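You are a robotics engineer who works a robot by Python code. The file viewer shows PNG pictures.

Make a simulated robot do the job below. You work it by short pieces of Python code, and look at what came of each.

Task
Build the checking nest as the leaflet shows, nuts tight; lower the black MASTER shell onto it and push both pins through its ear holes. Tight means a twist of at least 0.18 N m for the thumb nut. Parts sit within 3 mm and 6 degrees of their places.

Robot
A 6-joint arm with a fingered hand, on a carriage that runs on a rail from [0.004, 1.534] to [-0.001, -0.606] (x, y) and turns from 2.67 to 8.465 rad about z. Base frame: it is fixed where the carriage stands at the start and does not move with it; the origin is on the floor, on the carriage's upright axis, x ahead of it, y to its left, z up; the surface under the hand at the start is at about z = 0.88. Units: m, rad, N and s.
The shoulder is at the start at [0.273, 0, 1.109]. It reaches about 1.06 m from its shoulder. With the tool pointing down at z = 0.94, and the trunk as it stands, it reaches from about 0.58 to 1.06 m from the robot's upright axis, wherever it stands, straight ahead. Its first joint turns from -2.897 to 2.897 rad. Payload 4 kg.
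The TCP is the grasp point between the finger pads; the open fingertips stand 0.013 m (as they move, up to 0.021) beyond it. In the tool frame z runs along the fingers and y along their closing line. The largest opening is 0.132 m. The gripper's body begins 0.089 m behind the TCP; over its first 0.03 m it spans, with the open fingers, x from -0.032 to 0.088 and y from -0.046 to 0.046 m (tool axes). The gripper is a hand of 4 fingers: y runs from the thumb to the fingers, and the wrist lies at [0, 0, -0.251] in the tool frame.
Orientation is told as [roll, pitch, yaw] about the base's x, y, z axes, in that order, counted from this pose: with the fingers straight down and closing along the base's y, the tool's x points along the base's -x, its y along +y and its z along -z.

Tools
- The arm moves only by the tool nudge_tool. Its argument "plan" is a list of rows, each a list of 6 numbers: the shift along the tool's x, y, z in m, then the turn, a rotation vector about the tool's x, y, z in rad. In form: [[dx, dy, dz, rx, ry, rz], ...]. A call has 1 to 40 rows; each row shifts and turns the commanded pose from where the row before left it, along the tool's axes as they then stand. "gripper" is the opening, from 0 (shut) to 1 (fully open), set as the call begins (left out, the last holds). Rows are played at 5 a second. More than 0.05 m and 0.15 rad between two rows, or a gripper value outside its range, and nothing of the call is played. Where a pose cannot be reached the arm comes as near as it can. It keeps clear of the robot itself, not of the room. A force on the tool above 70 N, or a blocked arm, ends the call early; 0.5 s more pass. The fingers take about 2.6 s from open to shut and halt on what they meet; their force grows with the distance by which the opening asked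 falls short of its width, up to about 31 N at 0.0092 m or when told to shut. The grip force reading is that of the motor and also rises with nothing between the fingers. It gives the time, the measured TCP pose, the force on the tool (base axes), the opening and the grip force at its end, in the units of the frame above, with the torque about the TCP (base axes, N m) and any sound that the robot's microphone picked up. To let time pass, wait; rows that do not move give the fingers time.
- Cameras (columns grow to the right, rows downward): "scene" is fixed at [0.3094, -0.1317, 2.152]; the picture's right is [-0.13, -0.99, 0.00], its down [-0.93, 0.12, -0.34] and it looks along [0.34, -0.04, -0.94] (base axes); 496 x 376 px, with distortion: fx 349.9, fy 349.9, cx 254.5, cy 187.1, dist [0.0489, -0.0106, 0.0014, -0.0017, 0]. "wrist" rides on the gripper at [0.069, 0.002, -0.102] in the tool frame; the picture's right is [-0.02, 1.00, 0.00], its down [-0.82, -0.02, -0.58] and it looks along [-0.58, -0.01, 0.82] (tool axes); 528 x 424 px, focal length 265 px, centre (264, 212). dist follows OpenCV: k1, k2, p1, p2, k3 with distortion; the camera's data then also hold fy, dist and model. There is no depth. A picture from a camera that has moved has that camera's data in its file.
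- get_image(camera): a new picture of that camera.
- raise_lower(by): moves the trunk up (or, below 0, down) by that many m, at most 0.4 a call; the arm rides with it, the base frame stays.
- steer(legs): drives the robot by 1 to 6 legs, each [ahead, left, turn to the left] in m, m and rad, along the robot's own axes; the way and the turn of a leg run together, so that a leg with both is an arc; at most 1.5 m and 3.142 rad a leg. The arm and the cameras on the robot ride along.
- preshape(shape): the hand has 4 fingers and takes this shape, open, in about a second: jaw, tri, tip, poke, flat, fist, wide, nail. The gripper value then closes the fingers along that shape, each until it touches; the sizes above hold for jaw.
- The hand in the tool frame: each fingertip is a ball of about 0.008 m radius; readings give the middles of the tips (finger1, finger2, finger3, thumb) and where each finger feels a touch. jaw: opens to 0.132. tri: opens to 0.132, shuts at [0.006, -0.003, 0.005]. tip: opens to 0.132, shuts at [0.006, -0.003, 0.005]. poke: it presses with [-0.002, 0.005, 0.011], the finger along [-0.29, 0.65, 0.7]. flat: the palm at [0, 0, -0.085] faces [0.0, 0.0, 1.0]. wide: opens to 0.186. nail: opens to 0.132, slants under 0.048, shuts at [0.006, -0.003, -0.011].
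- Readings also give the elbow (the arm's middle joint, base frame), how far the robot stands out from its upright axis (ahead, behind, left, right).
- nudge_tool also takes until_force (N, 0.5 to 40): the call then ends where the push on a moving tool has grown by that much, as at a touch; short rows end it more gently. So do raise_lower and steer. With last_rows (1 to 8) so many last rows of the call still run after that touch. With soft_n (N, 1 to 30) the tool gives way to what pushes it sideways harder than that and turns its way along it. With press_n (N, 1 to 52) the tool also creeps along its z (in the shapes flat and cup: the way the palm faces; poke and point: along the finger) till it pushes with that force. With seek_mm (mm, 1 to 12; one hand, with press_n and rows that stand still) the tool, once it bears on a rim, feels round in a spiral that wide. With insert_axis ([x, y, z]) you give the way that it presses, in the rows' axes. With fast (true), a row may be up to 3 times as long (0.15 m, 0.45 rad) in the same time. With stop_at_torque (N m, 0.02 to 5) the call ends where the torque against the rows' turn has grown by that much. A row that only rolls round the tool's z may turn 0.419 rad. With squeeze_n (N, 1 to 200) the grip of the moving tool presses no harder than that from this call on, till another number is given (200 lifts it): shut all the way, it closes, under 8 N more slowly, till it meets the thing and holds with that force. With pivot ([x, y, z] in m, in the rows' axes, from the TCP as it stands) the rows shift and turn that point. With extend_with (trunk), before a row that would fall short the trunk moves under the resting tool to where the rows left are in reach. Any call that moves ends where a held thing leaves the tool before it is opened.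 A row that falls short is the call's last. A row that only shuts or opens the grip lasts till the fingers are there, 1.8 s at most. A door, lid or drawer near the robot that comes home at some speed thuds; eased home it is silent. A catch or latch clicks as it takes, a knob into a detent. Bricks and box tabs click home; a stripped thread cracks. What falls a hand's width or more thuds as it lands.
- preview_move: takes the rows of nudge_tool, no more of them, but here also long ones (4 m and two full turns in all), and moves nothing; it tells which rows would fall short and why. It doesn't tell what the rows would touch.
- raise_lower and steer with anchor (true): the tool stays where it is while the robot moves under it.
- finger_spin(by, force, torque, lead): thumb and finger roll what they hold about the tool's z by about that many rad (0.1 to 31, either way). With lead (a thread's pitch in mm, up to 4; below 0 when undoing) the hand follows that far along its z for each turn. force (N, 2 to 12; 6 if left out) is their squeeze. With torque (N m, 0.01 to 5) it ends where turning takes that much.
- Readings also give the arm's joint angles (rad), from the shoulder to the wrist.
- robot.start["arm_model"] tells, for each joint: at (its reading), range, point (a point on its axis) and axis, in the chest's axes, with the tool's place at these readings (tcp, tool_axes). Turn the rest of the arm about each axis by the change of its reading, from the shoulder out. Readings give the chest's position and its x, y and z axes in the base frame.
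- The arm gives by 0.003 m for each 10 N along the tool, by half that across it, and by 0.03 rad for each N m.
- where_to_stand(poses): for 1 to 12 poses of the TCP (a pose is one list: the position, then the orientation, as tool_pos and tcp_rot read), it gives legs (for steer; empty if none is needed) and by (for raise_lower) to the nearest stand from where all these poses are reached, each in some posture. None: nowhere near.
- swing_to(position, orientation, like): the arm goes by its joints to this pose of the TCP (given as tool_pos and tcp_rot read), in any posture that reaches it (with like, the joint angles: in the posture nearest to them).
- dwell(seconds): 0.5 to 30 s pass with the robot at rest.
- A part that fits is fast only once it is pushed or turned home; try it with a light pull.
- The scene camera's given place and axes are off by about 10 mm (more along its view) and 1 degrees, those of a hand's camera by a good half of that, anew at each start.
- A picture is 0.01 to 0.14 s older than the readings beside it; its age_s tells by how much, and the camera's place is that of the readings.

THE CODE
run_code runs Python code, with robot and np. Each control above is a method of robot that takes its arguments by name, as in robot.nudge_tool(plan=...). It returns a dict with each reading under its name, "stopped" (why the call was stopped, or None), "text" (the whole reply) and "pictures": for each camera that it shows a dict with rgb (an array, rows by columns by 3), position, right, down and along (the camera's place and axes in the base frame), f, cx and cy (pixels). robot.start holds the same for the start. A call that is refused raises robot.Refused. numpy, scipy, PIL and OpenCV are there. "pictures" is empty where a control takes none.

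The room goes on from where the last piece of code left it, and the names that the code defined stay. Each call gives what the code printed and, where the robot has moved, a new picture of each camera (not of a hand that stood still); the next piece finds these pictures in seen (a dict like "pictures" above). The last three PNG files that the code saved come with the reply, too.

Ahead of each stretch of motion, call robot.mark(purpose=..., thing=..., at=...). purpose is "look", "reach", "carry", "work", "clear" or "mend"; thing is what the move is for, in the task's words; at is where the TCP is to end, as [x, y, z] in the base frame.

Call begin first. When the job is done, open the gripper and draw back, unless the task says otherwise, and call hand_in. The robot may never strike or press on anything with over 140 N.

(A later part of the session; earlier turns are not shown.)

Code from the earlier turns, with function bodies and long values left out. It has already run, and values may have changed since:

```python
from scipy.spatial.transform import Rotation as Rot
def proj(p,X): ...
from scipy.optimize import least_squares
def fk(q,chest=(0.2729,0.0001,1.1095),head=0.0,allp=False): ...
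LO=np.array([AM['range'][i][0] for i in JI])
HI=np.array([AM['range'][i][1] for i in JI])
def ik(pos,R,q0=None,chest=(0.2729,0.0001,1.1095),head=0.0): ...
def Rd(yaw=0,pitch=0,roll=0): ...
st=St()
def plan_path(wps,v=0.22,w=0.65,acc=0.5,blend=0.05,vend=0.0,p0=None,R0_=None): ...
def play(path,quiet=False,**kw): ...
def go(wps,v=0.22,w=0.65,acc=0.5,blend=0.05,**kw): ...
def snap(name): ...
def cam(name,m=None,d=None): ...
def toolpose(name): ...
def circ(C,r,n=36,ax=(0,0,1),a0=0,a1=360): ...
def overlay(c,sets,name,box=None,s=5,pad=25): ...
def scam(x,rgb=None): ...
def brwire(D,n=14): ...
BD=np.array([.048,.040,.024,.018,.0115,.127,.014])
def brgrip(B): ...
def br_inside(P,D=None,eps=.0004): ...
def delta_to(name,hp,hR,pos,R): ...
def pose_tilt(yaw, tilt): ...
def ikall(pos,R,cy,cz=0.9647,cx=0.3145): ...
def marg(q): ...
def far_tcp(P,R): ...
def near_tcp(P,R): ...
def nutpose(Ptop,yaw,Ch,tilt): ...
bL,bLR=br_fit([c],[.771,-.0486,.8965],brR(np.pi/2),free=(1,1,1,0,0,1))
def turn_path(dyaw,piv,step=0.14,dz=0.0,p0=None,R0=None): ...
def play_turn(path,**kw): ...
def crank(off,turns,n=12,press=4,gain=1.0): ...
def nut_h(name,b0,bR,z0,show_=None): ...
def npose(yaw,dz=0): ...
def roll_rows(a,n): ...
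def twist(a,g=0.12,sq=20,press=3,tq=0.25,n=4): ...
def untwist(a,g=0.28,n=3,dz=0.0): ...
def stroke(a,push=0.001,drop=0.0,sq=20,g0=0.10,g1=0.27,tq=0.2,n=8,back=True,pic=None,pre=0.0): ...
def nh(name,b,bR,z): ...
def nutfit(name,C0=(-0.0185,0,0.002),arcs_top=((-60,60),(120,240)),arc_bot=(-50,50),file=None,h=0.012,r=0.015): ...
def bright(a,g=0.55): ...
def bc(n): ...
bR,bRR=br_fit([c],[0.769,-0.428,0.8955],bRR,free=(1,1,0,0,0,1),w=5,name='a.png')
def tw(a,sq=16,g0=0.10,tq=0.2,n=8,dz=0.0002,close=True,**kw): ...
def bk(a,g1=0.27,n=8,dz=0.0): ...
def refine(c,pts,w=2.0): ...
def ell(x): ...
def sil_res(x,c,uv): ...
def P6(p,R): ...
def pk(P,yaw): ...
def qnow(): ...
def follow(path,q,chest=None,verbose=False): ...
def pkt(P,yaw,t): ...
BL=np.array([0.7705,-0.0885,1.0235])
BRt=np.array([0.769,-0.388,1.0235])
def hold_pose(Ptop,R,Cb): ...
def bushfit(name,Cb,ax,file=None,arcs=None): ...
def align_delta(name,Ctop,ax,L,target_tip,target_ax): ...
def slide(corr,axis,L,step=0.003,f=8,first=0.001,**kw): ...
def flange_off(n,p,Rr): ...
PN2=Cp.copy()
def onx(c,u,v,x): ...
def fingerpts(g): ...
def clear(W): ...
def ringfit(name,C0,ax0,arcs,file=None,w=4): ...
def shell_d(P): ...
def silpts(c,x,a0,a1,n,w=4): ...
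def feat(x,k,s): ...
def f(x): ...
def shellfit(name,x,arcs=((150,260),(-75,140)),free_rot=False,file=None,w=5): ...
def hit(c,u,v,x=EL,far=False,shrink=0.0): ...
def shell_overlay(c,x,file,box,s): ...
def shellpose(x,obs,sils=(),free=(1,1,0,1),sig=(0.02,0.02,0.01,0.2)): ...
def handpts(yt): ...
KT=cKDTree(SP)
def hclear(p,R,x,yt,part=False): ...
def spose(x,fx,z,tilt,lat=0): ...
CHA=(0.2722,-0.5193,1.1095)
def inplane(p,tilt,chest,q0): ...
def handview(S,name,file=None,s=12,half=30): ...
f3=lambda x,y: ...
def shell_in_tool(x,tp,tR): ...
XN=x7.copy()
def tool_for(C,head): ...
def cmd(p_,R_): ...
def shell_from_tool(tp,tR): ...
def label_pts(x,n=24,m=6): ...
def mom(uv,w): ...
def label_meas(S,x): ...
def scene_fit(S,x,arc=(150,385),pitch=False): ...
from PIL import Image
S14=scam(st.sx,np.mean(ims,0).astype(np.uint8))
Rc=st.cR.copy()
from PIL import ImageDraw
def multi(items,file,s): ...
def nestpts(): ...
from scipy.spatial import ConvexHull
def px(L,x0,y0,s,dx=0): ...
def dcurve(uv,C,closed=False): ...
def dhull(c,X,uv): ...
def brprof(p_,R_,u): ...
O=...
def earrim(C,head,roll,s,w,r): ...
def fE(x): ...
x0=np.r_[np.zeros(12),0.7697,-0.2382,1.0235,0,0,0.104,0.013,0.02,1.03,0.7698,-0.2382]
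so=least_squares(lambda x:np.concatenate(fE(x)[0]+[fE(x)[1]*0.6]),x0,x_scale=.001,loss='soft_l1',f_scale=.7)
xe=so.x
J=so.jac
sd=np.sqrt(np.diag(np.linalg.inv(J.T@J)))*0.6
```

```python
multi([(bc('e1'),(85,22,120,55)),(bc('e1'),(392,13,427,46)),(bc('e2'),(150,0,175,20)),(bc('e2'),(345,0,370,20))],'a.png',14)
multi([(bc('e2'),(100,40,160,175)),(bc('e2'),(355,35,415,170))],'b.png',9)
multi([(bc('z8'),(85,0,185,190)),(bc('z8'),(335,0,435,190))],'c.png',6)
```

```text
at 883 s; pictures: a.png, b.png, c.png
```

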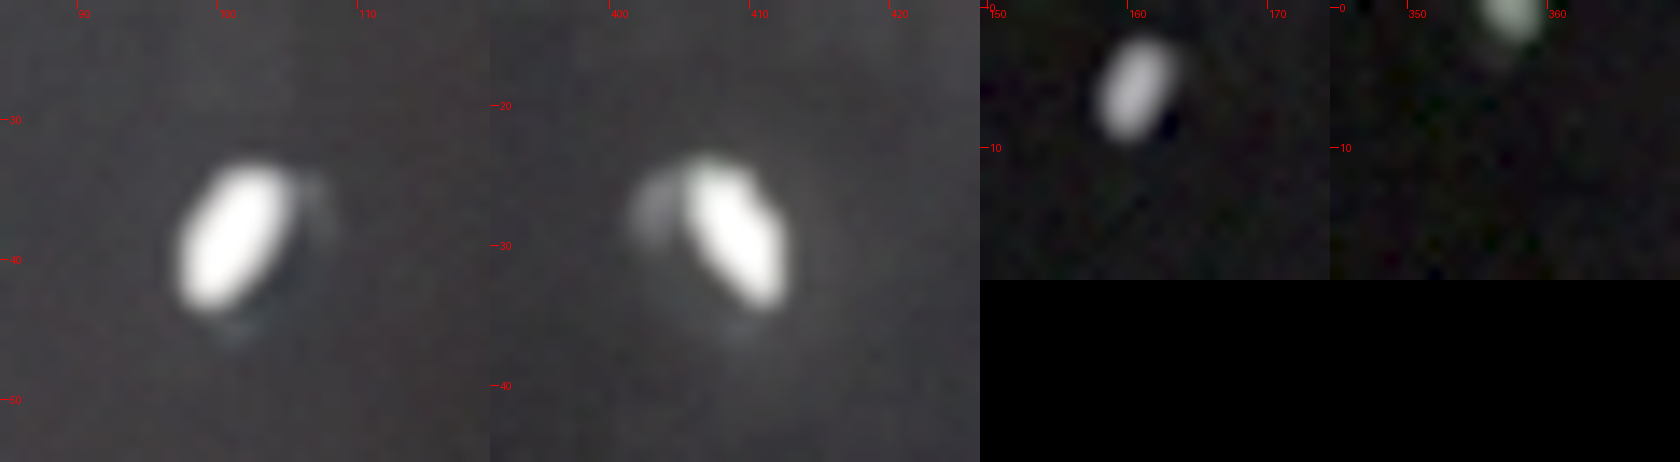

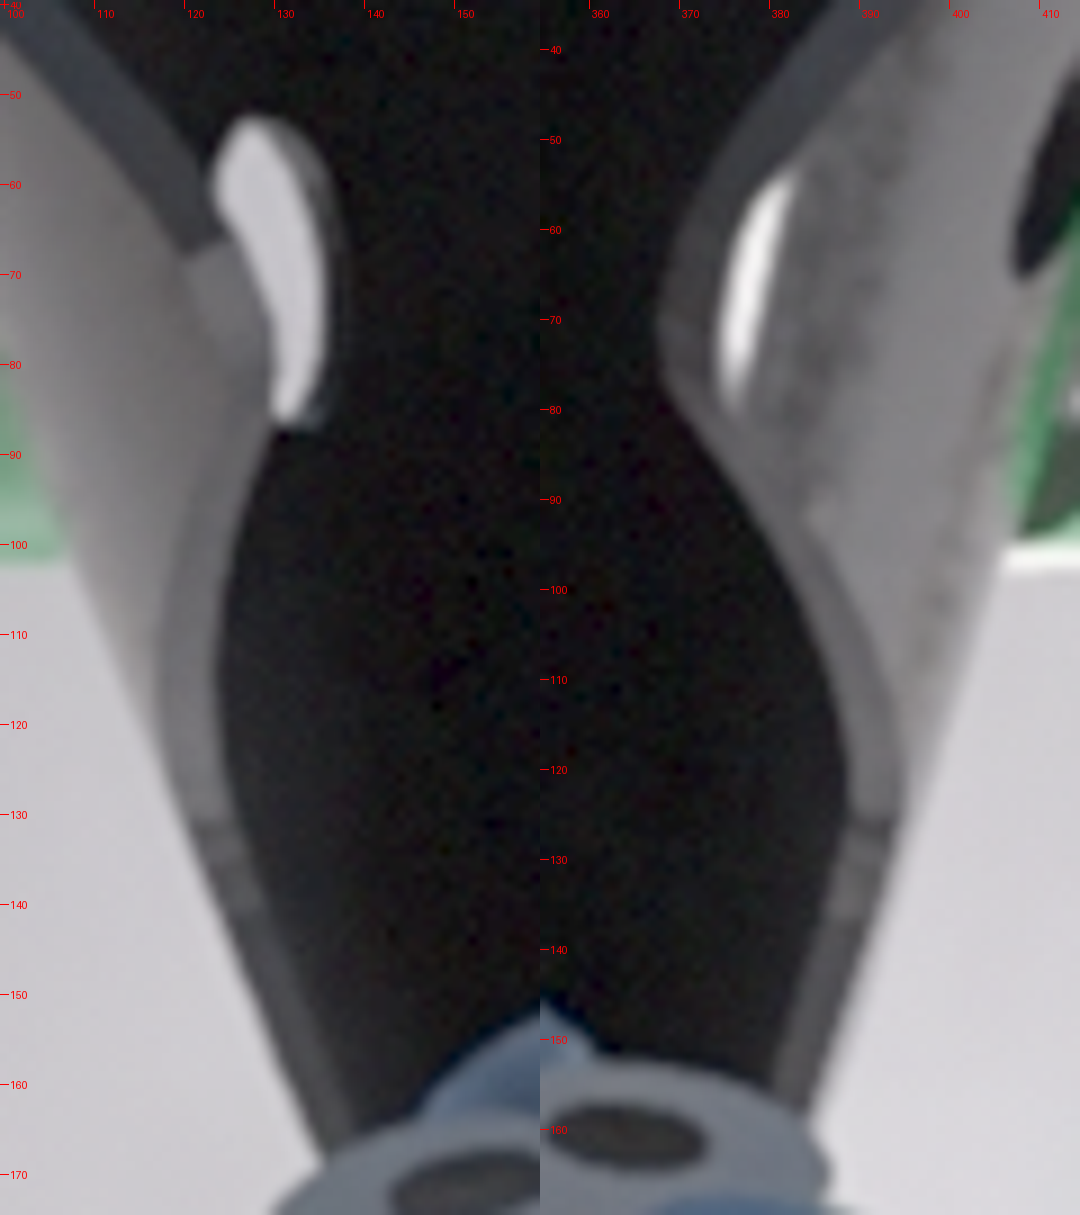

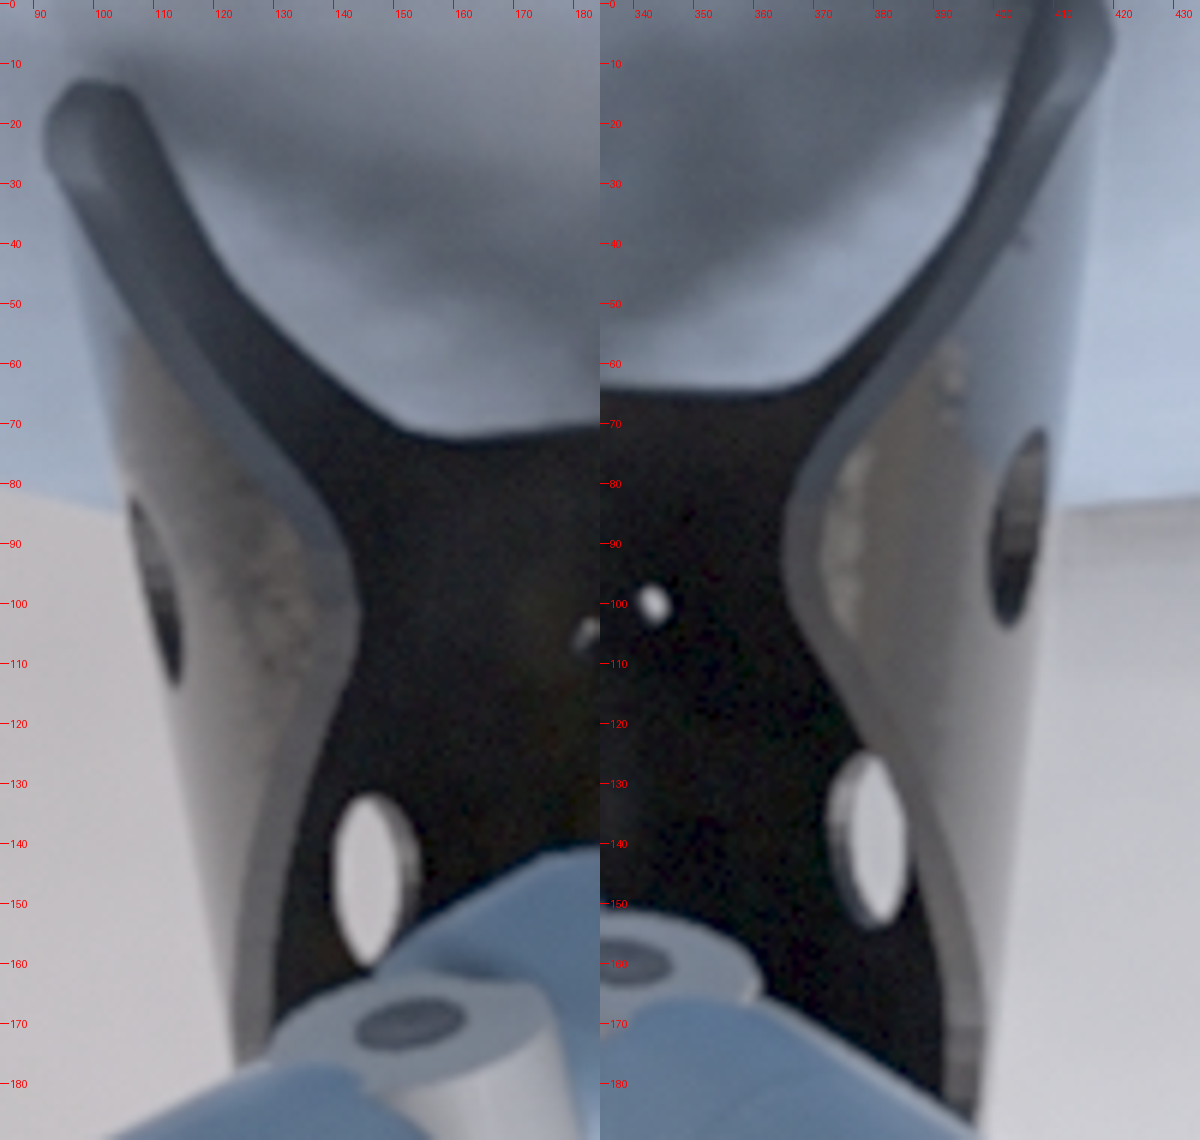

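```python
O['hR8']=px([(372,793),(400,805),(418,850),(418,900),(368,965),(345,925),(334,870),(345,815)],85,0,6)
O['hL8']=px([(868,751),(840,775),(827,820),(835,875),(855,915),(878,929),(900,910),(910,860),(895,780)],335,0,6,600)
PP={'sm':{'e1':[(101.2,38.4),(408.8,29.3)],'e2':[(160.5,5.8),(357.4,-0.3)],'z8':[(182.3,104.8),(343.5,100.3)]},
    'bw':{'e2':[(122.5,130.2),(391.5,125.5)]},
    'jt':{'e2':[(129.5,77),(367.3,70.5)],'z8':[(144.5,102),(364.7,93)]}}
def rim2(s,w,r,sx,sz,k):
    t=np.radians(np.arange(0,360,6));X=r*np.cos(t);Z=r*k*np.sin(t)
    return np.c_[X,s*(w+sx*X+sz*Z-(X*X+Z*Z)/0.28),Z]
def fE2(x):
    cs={'e1':cam('e1',d=x[:6]),'e2':cam('e2',d=x[6:12]),'z8':cam('z8')};c1,c2=cs['e1'],cs['e2']
    res,pri=fE(x[:23]);w,r=x[17:19];sx,sz,k=x[23:26]
    Rn=Rot.from_euler('ZX',x[15:17]).as_matrix();R8=Rot.from_euler('ZXY',x[29:32]).as_matrix()
    Wd=lambda X,n:(X@R8.T+x[26:29]) if n=='z8' else X@Rn.T+x[12:15]
    eR,eL=rim2(-1,w,r,sx,sz,k),rim2(1,w,r,sx,sz,k)
    res[0]=dcurve(O['hR1'],proj(c1,Wd(eR,'e1')),True);res[1]=dcurve(O['hL1'],proj(c1,Wd(eL,'e1')),True);res[2]=dcurve(O['hR2'],proj(c2,Wd(eR,'e2')),True)
    res+=[dcurve(O['hR8'],proj(cs['z8'],Wd(eR,'z8')),True),dcurve(O['hL8'],proj(cs['z8'],Wd(eL,'z8')),True)]
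    for i,(kk,dd) in enumerate(PP.items()):
        q=x[32+3*i:35+3*i]
        for n,uv in dd.items():
            e=(proj(cs[n],Wd(np.array([q*[1,-1,1],q]),n))-np.array(uv))
            res.append((e*([1.5,0.4] if kk=='jt' else [1.5,1.5])).ravel())
    pri=np.r_[pri,(x[26:29]-E8)/.004,x[30:32]/.015,(k-1)/.05,(x[35]+0.08)/.01,(x[38]+0.12)/.004]
    return res,pri
E8=np.array([0.9745,-0.6635,0.957])
tp8,tR8=toolpose('z10');x8,_=shell_from_tool(tp8,tR8);E8=(feat(x8,'e',1)+feat(x8,'e',-1))/2;print(E8,np.degrees(x8[6]))
x0=np.r_[xe,0,0.26,1,E8,x8[6]-np.pi,0,0, 0.06,0.08,-0.03, -0.08,0.085,0.05, -0.12,0.052,-0.02]
so=least_squares(lambda x:np.concatenate(fE2(x)[0]+[fE2(x)[1]*0.6]),x0,x_scale=.001,loss='soft_l1',f_scale=.7,max_nfev=60);xf=so.x
print('cams',xf[:12]);print('ear mid',xf[12:15],'head,roll',np.degrees(xf[15:17]),'w,r,rc,zr',xf[17:21],'col',xf[21:23],'slants',xf[23:26]);print(xf[26:29],np.degrees(xf[29:32]),xf[32:])
print([float(np.round(np.sqrt((q**2).mean()),2)) for q in fE2(xf)[0]])
J=so.jac;sd=np.sqrt(np.diag(np.linalg.inv(J.T@J)))*0.6;print('sd',sd[12:19])
```

```text
[ 0.9725 -0.6645  0.9573] 166.09981421502727
cams [ 0.0014  0.001  -0.0012  0.0001  0.0021  0.0003  0.0008  0.0088 -0.0005  0.0008  0.0005  0.0004]
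ear mid [ 0.7724 -0.2403  1.0233] head,roll [-0.1395  0.1743] w,r,rc,zr [0.1088 0.0117 0.02   1.0226] col [ 0.7695 -0.2384] slants [-0.1091  0.1336  1.1252]
[ 0.9742 -0.6629  0.9595] [-13.4654   0.0893  -0.2999] [ 0.0467  0.0863 -0.042  -0.0796  0.0882  0.0212 -0.1217  0.0519 -0.0193]
[0.45, 0.3, 0.29, 0.62, 1.33, 0.48, 0.76, 0.96, 0.39, 0.83, 0.36, 0.74, 0.41, 0.23, 0.35, 0.37, 0.34, 0.09, 0.23, 0.34, 0.04, 0.15, 0.3]
sd [0.0007 0.0003 0.0003 0.0031 0.0016 0.0005 0.0005]
at 883 s; pictures: none, as the robot has not moved
```

```python
robot.mark(purpose='mend',thing='MASTER shell',at=[0.805,-0.238,1.073])
r=go([(np.array([0.715,-0.2390,1.051]),Rc),(np.array([0.737,-0.2390,1.0405]),Rc),(np.array([0.8052,-0.2386,1.0405]),Rc)],v=0.08,blend=0.008,gripper=0.31)
if not r['stopped'] and np.linalg.norm(r['contact_force'])<2.5:
    path=plan_path([(np.array([0.8052,-0.2382,1.073]),Rc)],v=0.04)
    r=play(path+[path[-1]]*10,gripper=1.0)
    print(r['fingertips'])
```

```text
t 886.1 pos [0.8048, -0.2392, 1.0383] rot [-3.098, -1.501, 3.09] F [0.1, 0.0, 0.2] T [0.0, 0.05, 0.0] w 0.0577 gf 0.0 stop None
    joints allow a turn about the tool's z of: [4.538, -1.222]
t 889.6 pos [0.8048, -0.2387, 1.0725] rot [-3.108, -1.499, 3.102] F [0.5, -0.5, -2.3] T [-0.01, -0.05, -0.03] w 0.1821 gf 0.0 stop None
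    mean force: [0.18, -0.65, -0.75]
    touch: [[0.0228, 0.1054, -0.0064], [-0.0233, 0.1027, -0.002], [-0.0232, -0.0996, -0.001], [0.0229, -0.1037, -0.0061]]
    joints allow a turn about the tool's z of: [4.712, -1.222]
[[0.0181, 0.0968, -0.0074], [-0.0191, 0.0935, -0.0043], [-0.0179, -0.0924, -0.0035], [0.0173, -0.0971, -0.0118]]
at 890 s; pictures: scene, wrist
```

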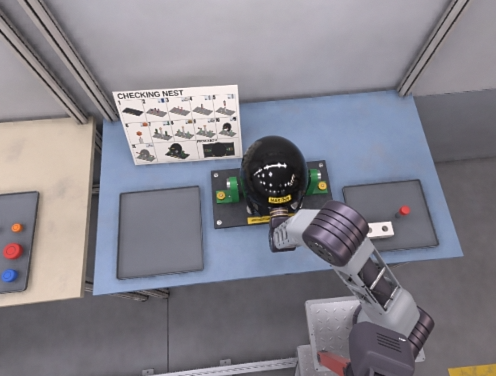

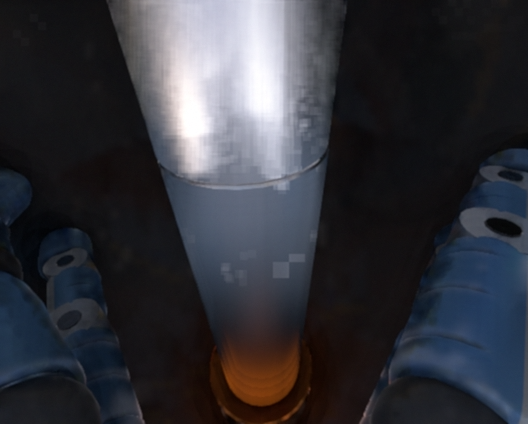

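```python
def savg(n=8): return np.mean([robot.get_image(camera='scene')['pictures']['scene']['rgb'].astype(float) for _ in range(n)],0)
A15=savg();S15=scam(st.sx,A15.astype(np.uint8));snap('z15')
from scipy.ndimage import map_coordinates,gaussian_filter
def shift(a,b,box,mask=None):
    x0,y0,x1,y1=box;V,U=np.mgrid[y0:y1,x0:x1];a=gaussian_filter(a.astype(float),(.6,.6,0));b=gaussian_filter(b.astype(float),(.6,.6,0))
    def f(d): return np.concatenate([(map_coordinates(b[...,k],[V+d[1],U+d[0]],order=3,mode='nearest')*d[2]+d[3]-a[y0:y1,x0:x1,k]).ravel() for k in range(3)])
    return least_squares(f,[0,0,1,0],diff_step=None,x_scale=[1,1,.1,5]).x[:2].round(2)
boxes=dict(label=(266,193,294,206),rear=(262,131,284,141),left=(238,162,246,175),right=(304,158,312,168),lights=(254,162,295,190),bracket=(214,174,238,205))
for k,b in boxes.items(): print(k,shift(S14['rgb'],A15,b))
print('px per mm x,y',proj(S15,[0.671,-0.238,1.13])-proj(S15,[0.67,-0.238,1.13]),proj(S15,[0.67,-0.237,1.13])-proj(S15,[0.67,-0.238,1.13]))
multi([(bc('z14'),(100,0,360,424)),(bc('z15'),(100,0,360,424))],'a.png',3)
print(toolpose('z14'),toolpose('z15'))
```

```text
label [-0.26 -0.54]
rear [-0.59 -0.41]
left [-0.13  0.02]
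right [-0.37  0.03]
lights [-0.47 -0.42]
bracket [-0.  0.]
px per mm x,y [[-0.0425 -0.307 ]] [[-0.3237  0.0321]]
(array([ 0.804 , -0.2387,  1.0738]), array([[ 0.0652,  0.0038,  0.9979],
       [-0.0048,  1.    , -0.0035],
       [-0.9979, -0.0045,  0.0652]])) (array([ 0.8035, -0.2381,  1.0722]), array([[ 0.0668,  0.0026,  0.9978],
       [-0.0023,  1.    , -0.0025],
       [-0.9978, -0.0021,  0.0668]]))
at 891 s; pictures: a.png
```

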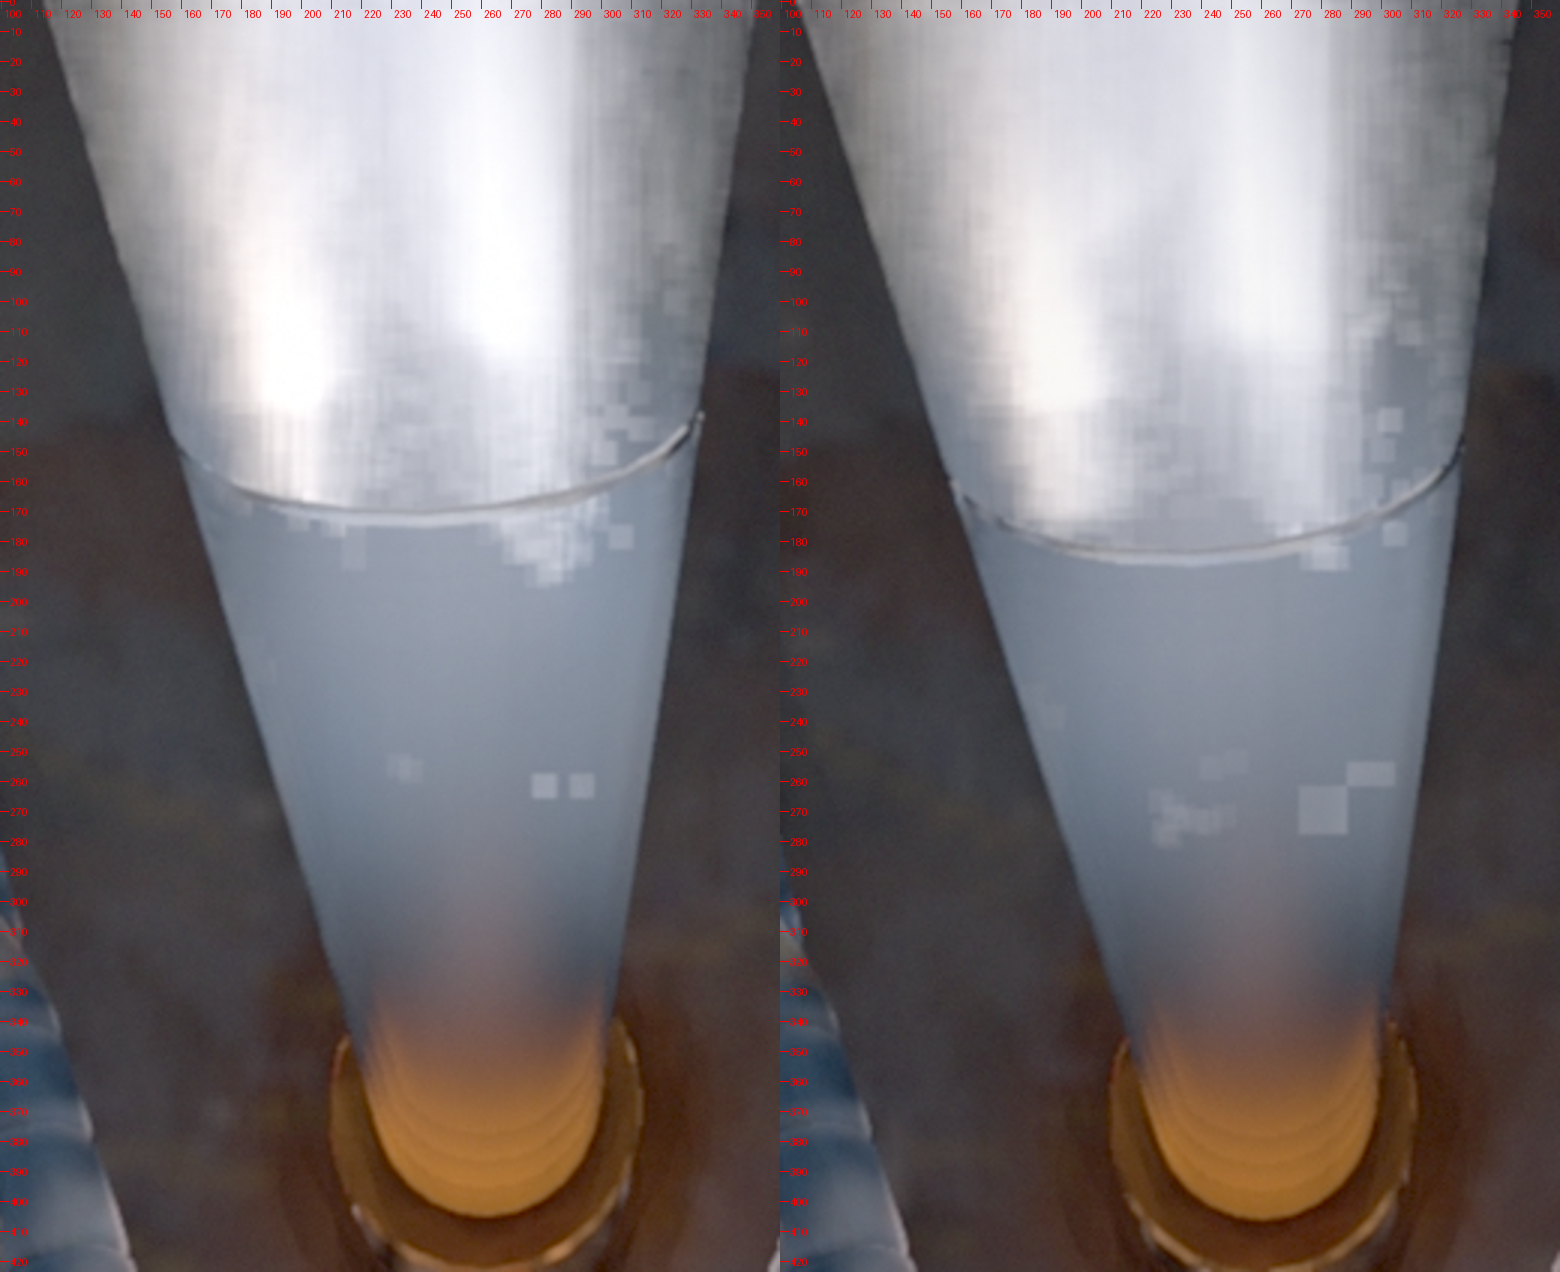

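```python
robot.mark(purpose='mend',thing='MASTER shell',at=[0.802,-0.237,1.073])
p0=st.cp.copy();d=np.array([-0.0032,0.0011,0]);up=np.array([0,0,0.0045])
path=[(p0+up*.5,Rc),(p0+up,Rc),(p0+up+d*.5,Rc),(p0+up+d,Rc),(p0+up+d,Rc),(p0+up*.5+d,Rc),(p0+d,Rc),(p0+d,Rc),(p0+d,Rc)]
r=play(path)
A16=savg();snap('z16')
for k,b in boxes.items(): print(k,shift(S14['rgb'],A16,b))
```

```text
t 893.7 pos [0.8002, -0.2388, 1.0738] rot [-3.101, -1.501, 3.093] F [0.7, -0.6, -1.7] T [-0.01, 0.1, -0.05] w 0.1858 gf 0.1 stop None
    mean force: [0.89, -0.08, -3.03]
    touch: [[0.0235, 0.1045, -0.0041], [-0.0234, 0.1009, -0.0005], [-0.0233, -0.1026, -0.0023], [0.0226, -0.1066, -0.0065]]
    joints allow a turn about the tool's z of: [4.712, -1.222]
label [-0.52  0.49]
rear [-0.5   0.39]
left [-0.03  0.07]
right [-0.56  0.08]
lights [-0.49  0.39]
bracket [-0. -0.]
at 894 s; pictures: scene, wrist
```

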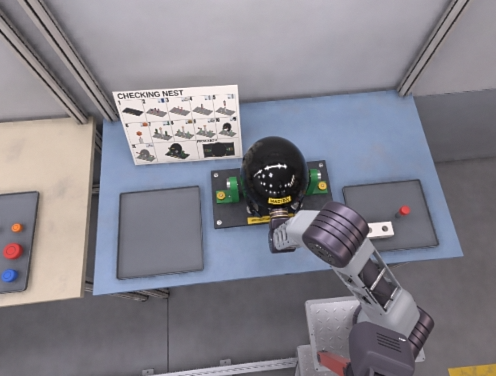

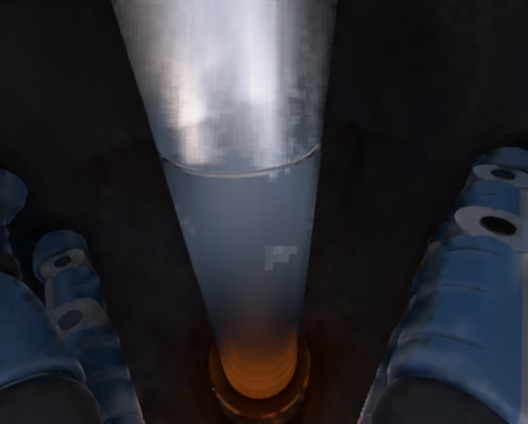

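```python
robot.mark(purpose='clear',thing='MASTER shell',at=[0.737,-0.238,1.04])
p0=st.cp.copy()
r=play([(p0+[0,0.0002,-0.0008],Rc)]*2,quiet=True)
p0=st.cp.copy()
path=[(p0,Rc)]*4+plan_path([(np.array([0.801,-0.2378,1.0405]),Rc),(np.array([0.737,-0.2382,1.0405]),Rc)],v=0.06,blend=0.008)
r=play(path,gripper=0.3)
snap('e3');A17=savg()
for k,b in boxes.items(): print(k,shift(S14['rgb'],A17,b))
multi([(bc('e3'),(20,110,80,180)),(bc('e3'),(436,100,496,170))],'a.png',12)
multi([(bc('e3'),(85,15,120,55)),(bc('e3'),(392,8,427,48)),(bc('e3'),(210,130,310,170))],'c.png',10)
overlay(bc('e3'),nestpts(),'b.png',box=(0,0,528,230),s=3);
```

```text
t 897.7 pos [0.7349, -0.2393, 1.0408] rot [-3.102, -1.502, 3.095] F [0.3, 0.2, -0.5] T [0.0, 0.0, -0.02] w 0.0543 gf 0.1 stop None
    joints allow a turn about the tool's z of: [4.538, -1.396]
label [-0.28  0.16]
rear [-0.67  0.22]
left [-0.39  0.03]
right [-0.67  0.05]
lights [-0.57  0.17]
bracket [-0.  0.]
b.png box (0, 0, 528, 230) s 3
at 898 s; pictures: scene, wrist, a.png, c.png, b.png
```

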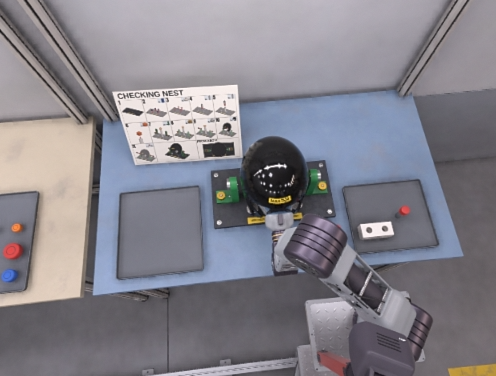

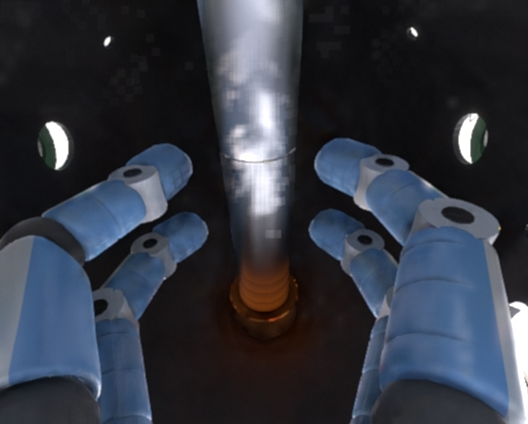

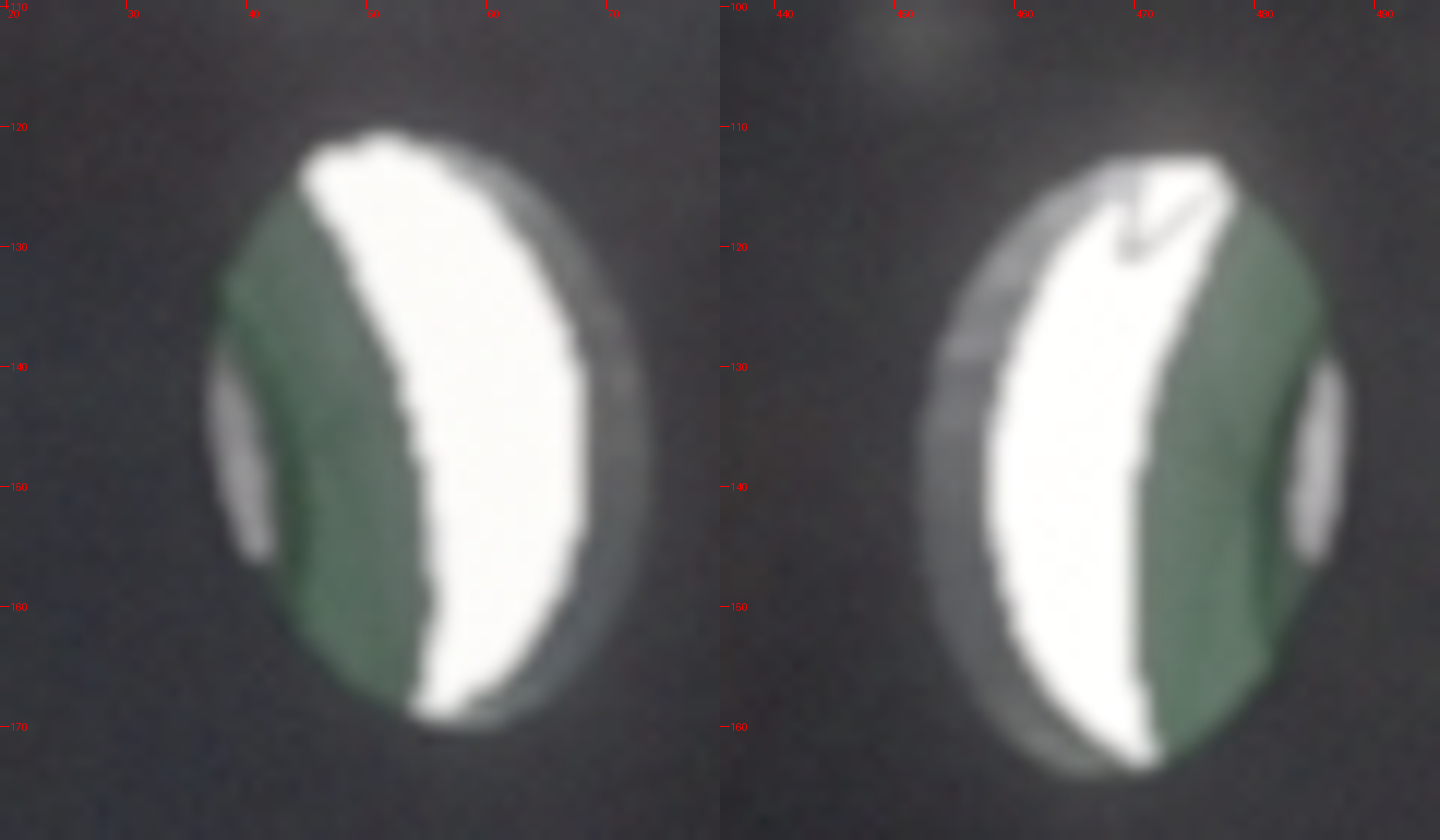

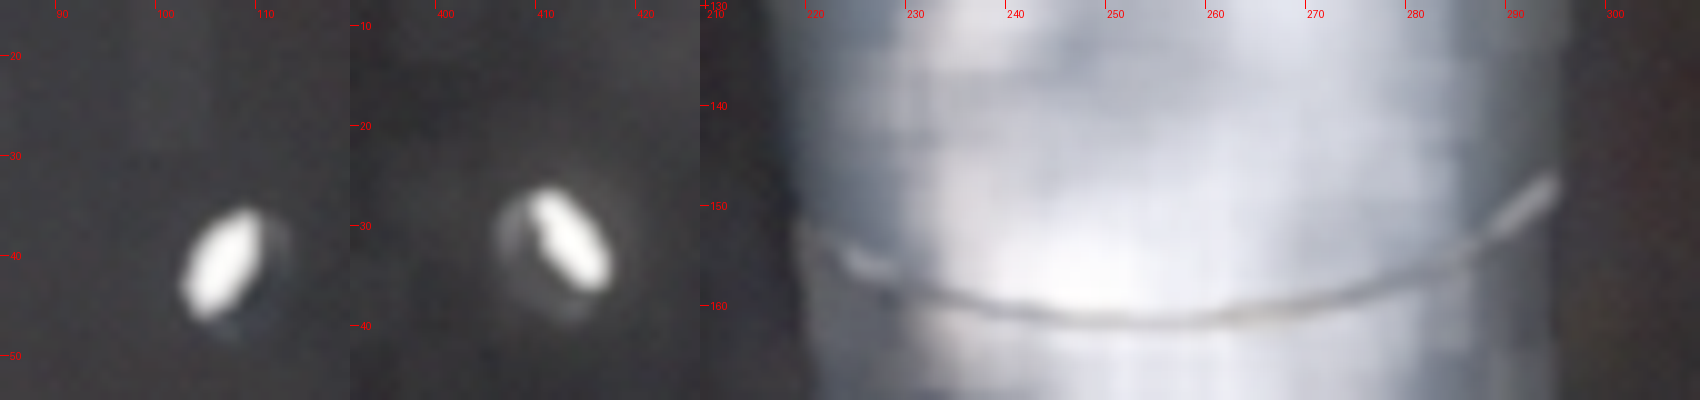

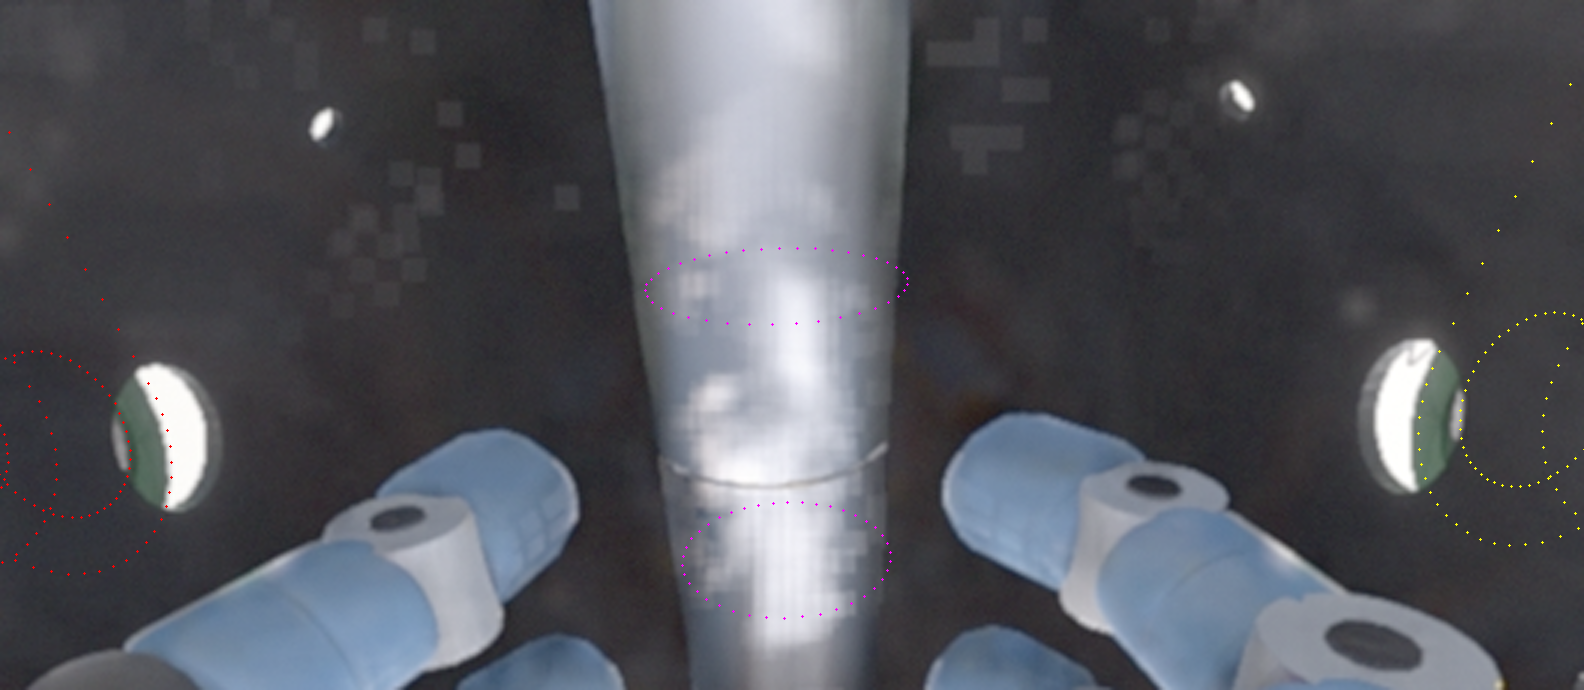

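```python
def Rax(zdir,roll):
    z=np.array(zdir,float);z/=np.linalg.norm(z);x=np.array([0,0,1.])-z*z[2];x/=np.linalg.norm(x);R=np.c_[x,np.cross(z,x),z]
    return R@Rot.from_euler('z',np.radians(roll)).as_matrix()
def ikm(p,R,ch):
    out=[];az=-np.arctan2((p-0.25*R[:,2])[1]-ch[1],(p-0.25*R[:,2])[0]-ch[0])
    for j4,j5,j6 in[(0,1,-2),(0,1,2),(1.5,1.5,-1.5),(-1.5,1.5,1.5),(1.5,1.5,1.5),(-1.5,1.5,-1.5),(1.5,-1.5,-1.5),(-1.5,-1.5,1.5),(1.5,-1.5,1.5),(-1.5,-1.5,-1.5)]:
        q,e=ik(np.array(p),R,np.array([az,.5,1.7,j4,j5,j6]),chest=ch)
        if e<1e-3 and not any(np.abs(q-o).max()<.02 for o in out): out.append(q)
    return out
for side,zd,ys in(('L',(0,-1,0),(0.02,)),('R',(0,1,0),(-0.50,))):
    for cy in((-0.36,-0.25,-0.15,-0.05,0.1) if side=='L' else(-0.6,-0.519,-0.42,-0.36,-0.25)):
        p=np.array([0.77,ys[0],1.0235]);S=ikm(p,Rax(zd,0),(0.2722,cy,1.1095))
        print(side,cy,[q.round(2).tolist() for q in S])
for P_ in(np.array([0.592,-0.439,0.957]),np.array([0.6332,-0.6876,0.959])):
    for cy in(-0.519,-0.36,-0.15,-0.05):
        print(P_,cy,[q.round(2).tolist() for q in ikm(P_,Rd(0),(0.2722,cy,1.1095))])
print(qnow())
```

```text
L -0.36 []
L -0.25 []
L -0.15 [[-0.7, 1.04, 1.43, -0.99, 1.99, -2.12], [-0.7, 1.04, 1.43, 2.15, -1.99, 1.02]]
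L -0.05 [[-0.57, 0.94, 1.66, -1.06, 1.85, -2.03], [-0.57, 0.94, 1.67, 2.08, -1.85, 1.11]]
L 0.1 [[-0.33, 0.86, 1.89, -1.26, 1.69, -1.94], [-0.33, 0.86, 1.9, 1.88, -1.69, 1.2]]
R -0.6 [[0.3, 0.85, 1.92, 1.3, 1.68, -1.21], [0.29, 0.85, 1.91, -1.85, -1.68, 1.93]]
R -0.519 [[0.44, 0.89, 1.82, 1.17, 1.75, -1.17], [0.44, 0.89, 1.82, -1.97, -1.75, 1.97]]
R -0.42 [[0.59, 0.95, 1.64, 1.05, 1.86, -1.1], [0.59, 0.95, 1.64, -2.09, -1.86, 2.04]]
R -0.36 [[0.67, 1.0, 1.51, 1.01, 1.94, -1.05], [0.67, 1.0, 1.51, -2.14, -1.94, 2.09]]
R -0.25 []
[ 0.592 -0.439  0.957] -0.519 [[-0.25, 0.18, 2.46, -0.0, 0.5, -1.33]]
[ 0.592 -0.439  0.957] -0.36 [[0.24, 0.18, 2.47, -0.0, 0.5, -1.81]]
[ 0.592 -0.439  0.957] -0.15 [[0.73, 0.35, 2.18, -0.0, 0.61, -2.31]]
[ 0.592 -0.439  0.957] -0.05 [[0.88, 0.47, 1.96, -0.0, 0.71, -2.45]]
[ 0.6332 -0.6876  0.959 ] -0.519 [[0.44, 0.29, 2.27, -0.0, 0.57, -2.01]]
[ 0.6332 -0.6876  0.959 ] -0.36 [[0.74, 0.44, 2.01, -0.0, 0.69, -2.31]]
[ 0.6332 -0.6876  0.959 ] -0.15 [[0.98, 0.75, 1.44, -0.0, 0.96, -2.55]]
[ 0.6332 -0.6876  0.959 ] -0.05 [[1.06, 0.96, 1.01, -0.0, 1.17, -2.63]]
[-0.934  0.731  2.41   0.929 -1.639 -1.574]
at 898 s; pictures: none, as the robot has not moved
```

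```python
PN1=np.array([0.592,-0.439,0.963])
XS=XN.copy()
D=KT.data;KT2=type(KT)(D[~((D[:,0]>0.06)&(np.abs(D[:,1])<0.05)&(D[:,2]<-0.05))])
BRP=np.concatenate([np.concatenate(brwire(BD,25))@R_.T+p_ for p_,R_ in((bL,bLR),(bR,bRR))]+[circ(BL+[0,0.01,0],0.02,30,(0,1,0)),circ(BRt-[0,0.01,0],0.02,30,(0,1,0))]);KB=type(KT)(BRP)
def clr(p,R,yt=0.03,pins=None,held=False):
    P,rad=handpts(yt)
    if held: P=np.r_[P,[[0,0,z] for z in(0.02,0.045,0.07)]];rad=np.r_[rad,[0.011]*3]
    W=p+P@R.T;C,a,Rs_=ell(XS);d=KT2.query((W-C)@Rs_)[0]-rad
    pins=(PN1,PN2) if pins is None else pins
    pin=min([(np.hypot(np.maximum(np.linalg.norm(W[:,:2]-q[:2],axis=1)-0.015,0),np.maximum(W[:,2]-0.966,0))-rad).min() for q in pins]+[1])
    return np.array([d.min(),(KB.query(W)[0]-rad).min(),pin,(W[:,2]-rad).min()-0.88])
def jsim(q0,q1,ch,n=14,**kw):
    for t in np.linspace(0,1,n):
        q=q0+(q1-q0)*t;p,R,pts=fk(q,ch,allp=True);print(round(t,2),p.round(3),'z',R[:,2].round(2),'clear shell/br/pin/bench',(clr(p,R,**kw)*1000).round(0))
qe,e=ik(np.array([0.618,-0.2382,1.053]),Rc,qnow(),chest=CHA);print(qe,e)
for yaw in(0,-45,-90):
    print(yaw,ikm(np.array([PN2[0],PN2[1],1.05]),Rd(np.radians(yaw)),CHA))
qt=ikm(np.array([PN2[0],PN2[1],1.05]),Rd(np.radians(-90)),CHA)[0]
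jsim(qe,qt,CHA)
```

```text
[-1.2461  0.6835  2.5655  1.2612 -1.6765 -1.4705] 0.00016255347015136544
0 [array([ 0.4361,  0.127 ,  2.1829, -0.0001,  0.8316, -2.0067])]
-45 [array([ 0.436 ,  0.1271,  2.1827, -0.0001,  0.8316, -1.2213])]
-90 [array([ 0.4362,  0.1272,  2.1825, -0.0001,  0.8317, -0.436 ])]
0.0 [ 0.618 -0.238  1.053] z [ 1.   -0.01  0.07] clear shell/br/pin/bench [ 25. 144. 142.  75.]
0.08 [ 0.659 -0.251  1.023] z [ 0.99 -0.05 -0.1 ] clear shell/br/pin/bench [ -4. 104. 124.  65.]
0.15 [ 0.694 -0.265  0.998] z [ 0.96 -0.07 -0.26] clear shell/br/pin/bench [ -6.  69. 118.  61.]
0.23 [ 0.723 -0.28   0.979] z [ 0.92 -0.06 -0.4 ] clear shell/br/pin/bench [-10.  42. 115.  60.]
0.31 [ 0.748 -0.297  0.967] z [ 0.86 -0.04 -0.52] clear shell/br/pin/bench [ -9.  17. 109.  46.]
0.38 [ 0.768 -0.32   0.961] z [ 0.79 -0.02 -0.62] clear shell/br/pin/bench [ -4.  -9. 104.  40.]
0.46 [ 0.782 -0.348  0.96 ] z [ 0.71  0.01 -0.7 ] clear shell/br/pin/bench [-13.  -8.  97.  41.]
0.54 [ 0.789 -0.383  0.963] z [ 0.64  0.04 -0.77] clear shell/br/pin/bench [-10.  -5.  95.  46.]
0.62 [ 0.789 -0.425  0.97 ] z [ 0.55  0.06 -0.83] clear shell/br/pin/bench [ 18.  -9. 100.  55.]
0.69 [ 0.779 -0.472  0.98 ] z [ 0.46  0.06 -0.88] clear shell/br/pin/bench [ 58.  29. 104.  68.]
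0.77 [ 0.759 -0.525  0.992] z [ 0.37  0.05 -0.93] clear shell/br/pin/bench [107.  81. 119.  84.]
0.85 [ 0.728 -0.58   1.007] z [ 0.26  0.04 -0.97] clear shell/br/pin/bench [163. 135.  84. 103.]
0.92 [ 0.686 -0.635  1.026] z [ 0.13  0.02 -0.99] clear shell/br/pin/bench [221. 195.  47. 126.]
1.0 [ 0.633 -0.688  1.05 ] z [ 0.  0. -1.] clear shell/br/pin/bench [281. 258.  70. 154.]
at 898 s; pictures: none, as the robot has not moved
```

```python
rng=np.random.default_rng(0)
qt=ikm(np.array([PN2[0],PN2[1],1.04]),Rd(np.radians(-90)),CHA)[0]
qe,e=ik(np.array([0.622,-0.2382,1.053]),Rc,qnow(),chest=CHA)
def legs(qs,n=9):
    L=0;cm=[];pp=None;Rp=None
    for i in range(len(qs)-1):
        for t in np.linspace(0,1,n)[(1 if i else 0):]:
            p,R=fk(qs[i]+(qs[i+1]-qs[i])*t,CHA);cm.append(clr(p,R,yt=0.027))
            if pp is not None: L+=np.linalg.norm(p-pp)+0.12*Rot.from_matrix(Rp.T@R).magnitude()
            pp,Rp=p,R
    return L,np.array(cm)
def cost(qv):
    if (qv<LO+.05).any() or (qv>HI-.05).any() or qv[4]>-0.5: return 9
    L,cm=legs([qe,qv,qt]);need=np.full((len(cm),4),0.045);need[0,0]=0;need[1,0]=0.025;need[2,0]=0.03;need[3,0]=0.035
    return L+30*np.maximum(need-cm,0).sum()
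best=np.array([-0.5,0.05,2.45,0.6,-0.8,-1.0]);cb=cost(best)
for it in range(500):
    q=best+rng.normal(size=6)*[.15,.1,.05,.2,.15,.2]*(1 if it<250 else .4);c=cost(q)
    if c<cb:best,cb=q,c
print(best,cb);jsim(qe,best,CHA,9,yt=.027);jsim(best,qt,CHA,9,yt=.027)
```

```text
[-1.0206 -0.4501  2.343  -2.1032 -0.5012 -0.0336] 2.3533457302192984
0.0 [ 0.622 -0.238  1.053] z [ 1.   -0.01  0.07] clear shell/br/pin/bench [ 22. 143. 143.  76.]
0.12 [ 0.619 -0.13   1.08 ] z [0.93 0.37 0.  ] clear shell/br/pin/bench [ 25. 113. 239. 114.]
0.25 [ 0.576 -0.04   1.135] z [0.71 0.7  0.03] clear shell/br/pin/bench [105. 169. 269. 172.]
0.38 [0.506 0.014 1.196] z [0.4  0.92 0.07] clear shell/br/pin/bench [186. 253. 293. 233.]
0.5 [0.429 0.026 1.243] z [0.07 1.   0.05] clear shell/br/pin/bench [212. 331. 320. 280.]
0.62 [0.369 0.006 1.266] z [-0.18  0.98 -0.07] clear shell/br/pin/bench [236. 380. 351. 311.]
0.75 [ 0.342 -0.031  1.27 ] z [-0.27  0.93 -0.26] clear shell/br/pin/bench [268. 404. 384. 333.]
0.88 [ 0.356 -0.073  1.274] z [-0.18  0.88 -0.44] clear shell/br/pin/bench [289. 404. 403. 357.]
1.0 [ 0.398 -0.115  1.3  ] z [ 0.04  0.86 -0.51] clear shell/br/pin/bench [276. 398. 395. 383.]
0.0 [ 0.398 -0.115  1.3  ] z [ 0.04  0.86 -0.51] clear shell/br/pin/bench [276. 398. 395. 383.]
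0.12 [ 0.519 -0.125  1.309] z [ 0.33  0.84 -0.43] clear shell/br/pin/bench [200. 319. 365. 393.]
0.25 [ 0.637 -0.183  1.3  ] z [ 0.6   0.68 -0.41] clear shell/br/pin/bench [113. 265. 328. 381.]
0.38 [ 0.73  -0.281  1.273] z [ 0.78  0.41 -0.47] clear shell/br/pin/bench [ 65. 205. 289. 361.]
0.5 [ 0.779 -0.401  1.229] z [ 0.81  0.11 -0.58] clear shell/br/pin/bench [ 74. 154. 254. 317.]
0.62 [ 0.78  -0.519  1.176] z [ 0.68 -0.15 -0.72] clear shell/br/pin/bench [140. 141. 228. 264.]
0.75 [ 0.743 -0.611  1.121] z [ 0.44 -0.26 -0.86] clear shell/br/pin/bench [203. 182. 155. 212.]
0.88 [ 0.686 -0.667  1.073] z [ 0.18 -0.21 -0.96] clear shell/br/pin/bench [243. 225.  86. 170.]
1.0 [ 0.633 -0.688  1.04 ] z [ 0.  0. -1.] clear shell/br/pin/bench [279. 254.  60. 144.]
at 898 s; pictures: none, as the robot has not moved
```

```python
d2r=np.radians
def evalpath(wps,q,ch,p0,R0,yt=0.027,every=2,v=0.2,**kw):
    path=plan_path(wps,v=v,p0=p0,R0_=R0,blend=kw.pop('blend',0.05));Q,info=follow(path,q,ch);print(info,len(path))
    for k in list(range(0,len(path),every))+[len(path)-1]: print('  ',path[k][0].round(3),Q[k+1].round(2),(clr(*path[k],yt=yt,**kw)*1000).round(0))
    return path,Q
pA=np.array([0.622,-0.2382,1.053])
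path,Q=evalpath([(np.array([0.625,-0.36,1.12]),pose_tilt(d2r(-25),d2r(-84))),(np.array([0.75,-0.60,1.16]),pose_tilt(d2r(-25),d2r(-72)))],qe,CHA,pA,Rc)
jsim(Q[-1],qt,CHA,9,yt=.027)
```

```text
{'err': np.float64(0.0418), 'marg': [1.63, 1.4, 0.0, 1.28, 0.35, 0.88], 'step': np.float64(0.17), 'j5min': np.float64(0.75)} 13
   [ 0.622 -0.246  1.057] [-1.23  0.66  2.57  1.27 -1.66 -1.49] [ 17. 139. 139.  81.]
   [ 0.624 -0.302  1.088] [-1.2   0.49  2.57  1.45 -1.54 -1.64] [  8. 124. 125. 120.]
   [ 0.632 -0.367  1.118] [-1.09  0.31  2.57  1.58 -1.46 -1.84] [ 32. 112. 128. 160.]
   [ 0.664 -0.434  1.132] [-0.86  0.18  2.57  1.46 -1.32 -1.98] [ 64.  97. 105. 181.]
   [ 0.698 -0.501  1.144] [-0.57  0.06  2.57  1.27 -1.1  -2.1 ] [107. 113. 113. 199.]
   [ 0.733 -0.568  1.155] [-0.24 -0.02  2.57  0.98 -0.84 -2.09] [163. 150. 146. 218.]
   [ 0.75 -0.6   1.16] [-0.09 -0.03  2.57  0.79 -0.75 -2.01] [192. 172. 171. 226.]
   [ 0.75 -0.6   1.16] [-0.09 -0.03  2.57  0.79 -0.75 -2.01] [192. 172. 171. 226.]
0.0 [ 0.76  -0.599  1.165] z [ 0.85 -0.41 -0.33] clear shell/br/pin/bench [191. 173. 178. 234.]
0.12 [ 0.773 -0.593  1.141] z [ 0.84 -0.32 -0.45] clear shell/br/pin/bench [184. 162. 171. 227.]
0.25 [ 0.778 -0.591  1.117] z [ 0.79 -0.23 -0.56] clear shell/br/pin/bench [183. 156. 165. 201.]
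0.38 [ 0.774 -0.595  1.094] z [ 0.72 -0.16 -0.68] clear shell/br/pin/bench [186. 156. 147. 178.]
0.5 [ 0.761 -0.603  1.074] z [ 0.62 -0.1  -0.78] clear shell/br/pin/bench [193. 162. 126. 159.]
0.62 [ 0.74  -0.617  1.057] z [ 0.49 -0.06 -0.87] clear shell/br/pin/bench [207. 177. 102. 146.]
0.75 [ 0.711 -0.637  1.045] z [ 0.35 -0.03 -0.94] clear shell/br/pin/bench [226. 200.  74. 138.]
0.88 [ 0.675 -0.661  1.039] z [ 0.18 -0.01 -0.98] clear shell/br/pin/bench [250. 226.  53. 137.]
1.0 [ 0.633 -0.688  1.04 ] z [ 0.  0. -1.] clear shell/br/pin/bench [279. 254.  60. 144.]
at 898 s; pictures: none, as the robot has not moved
```

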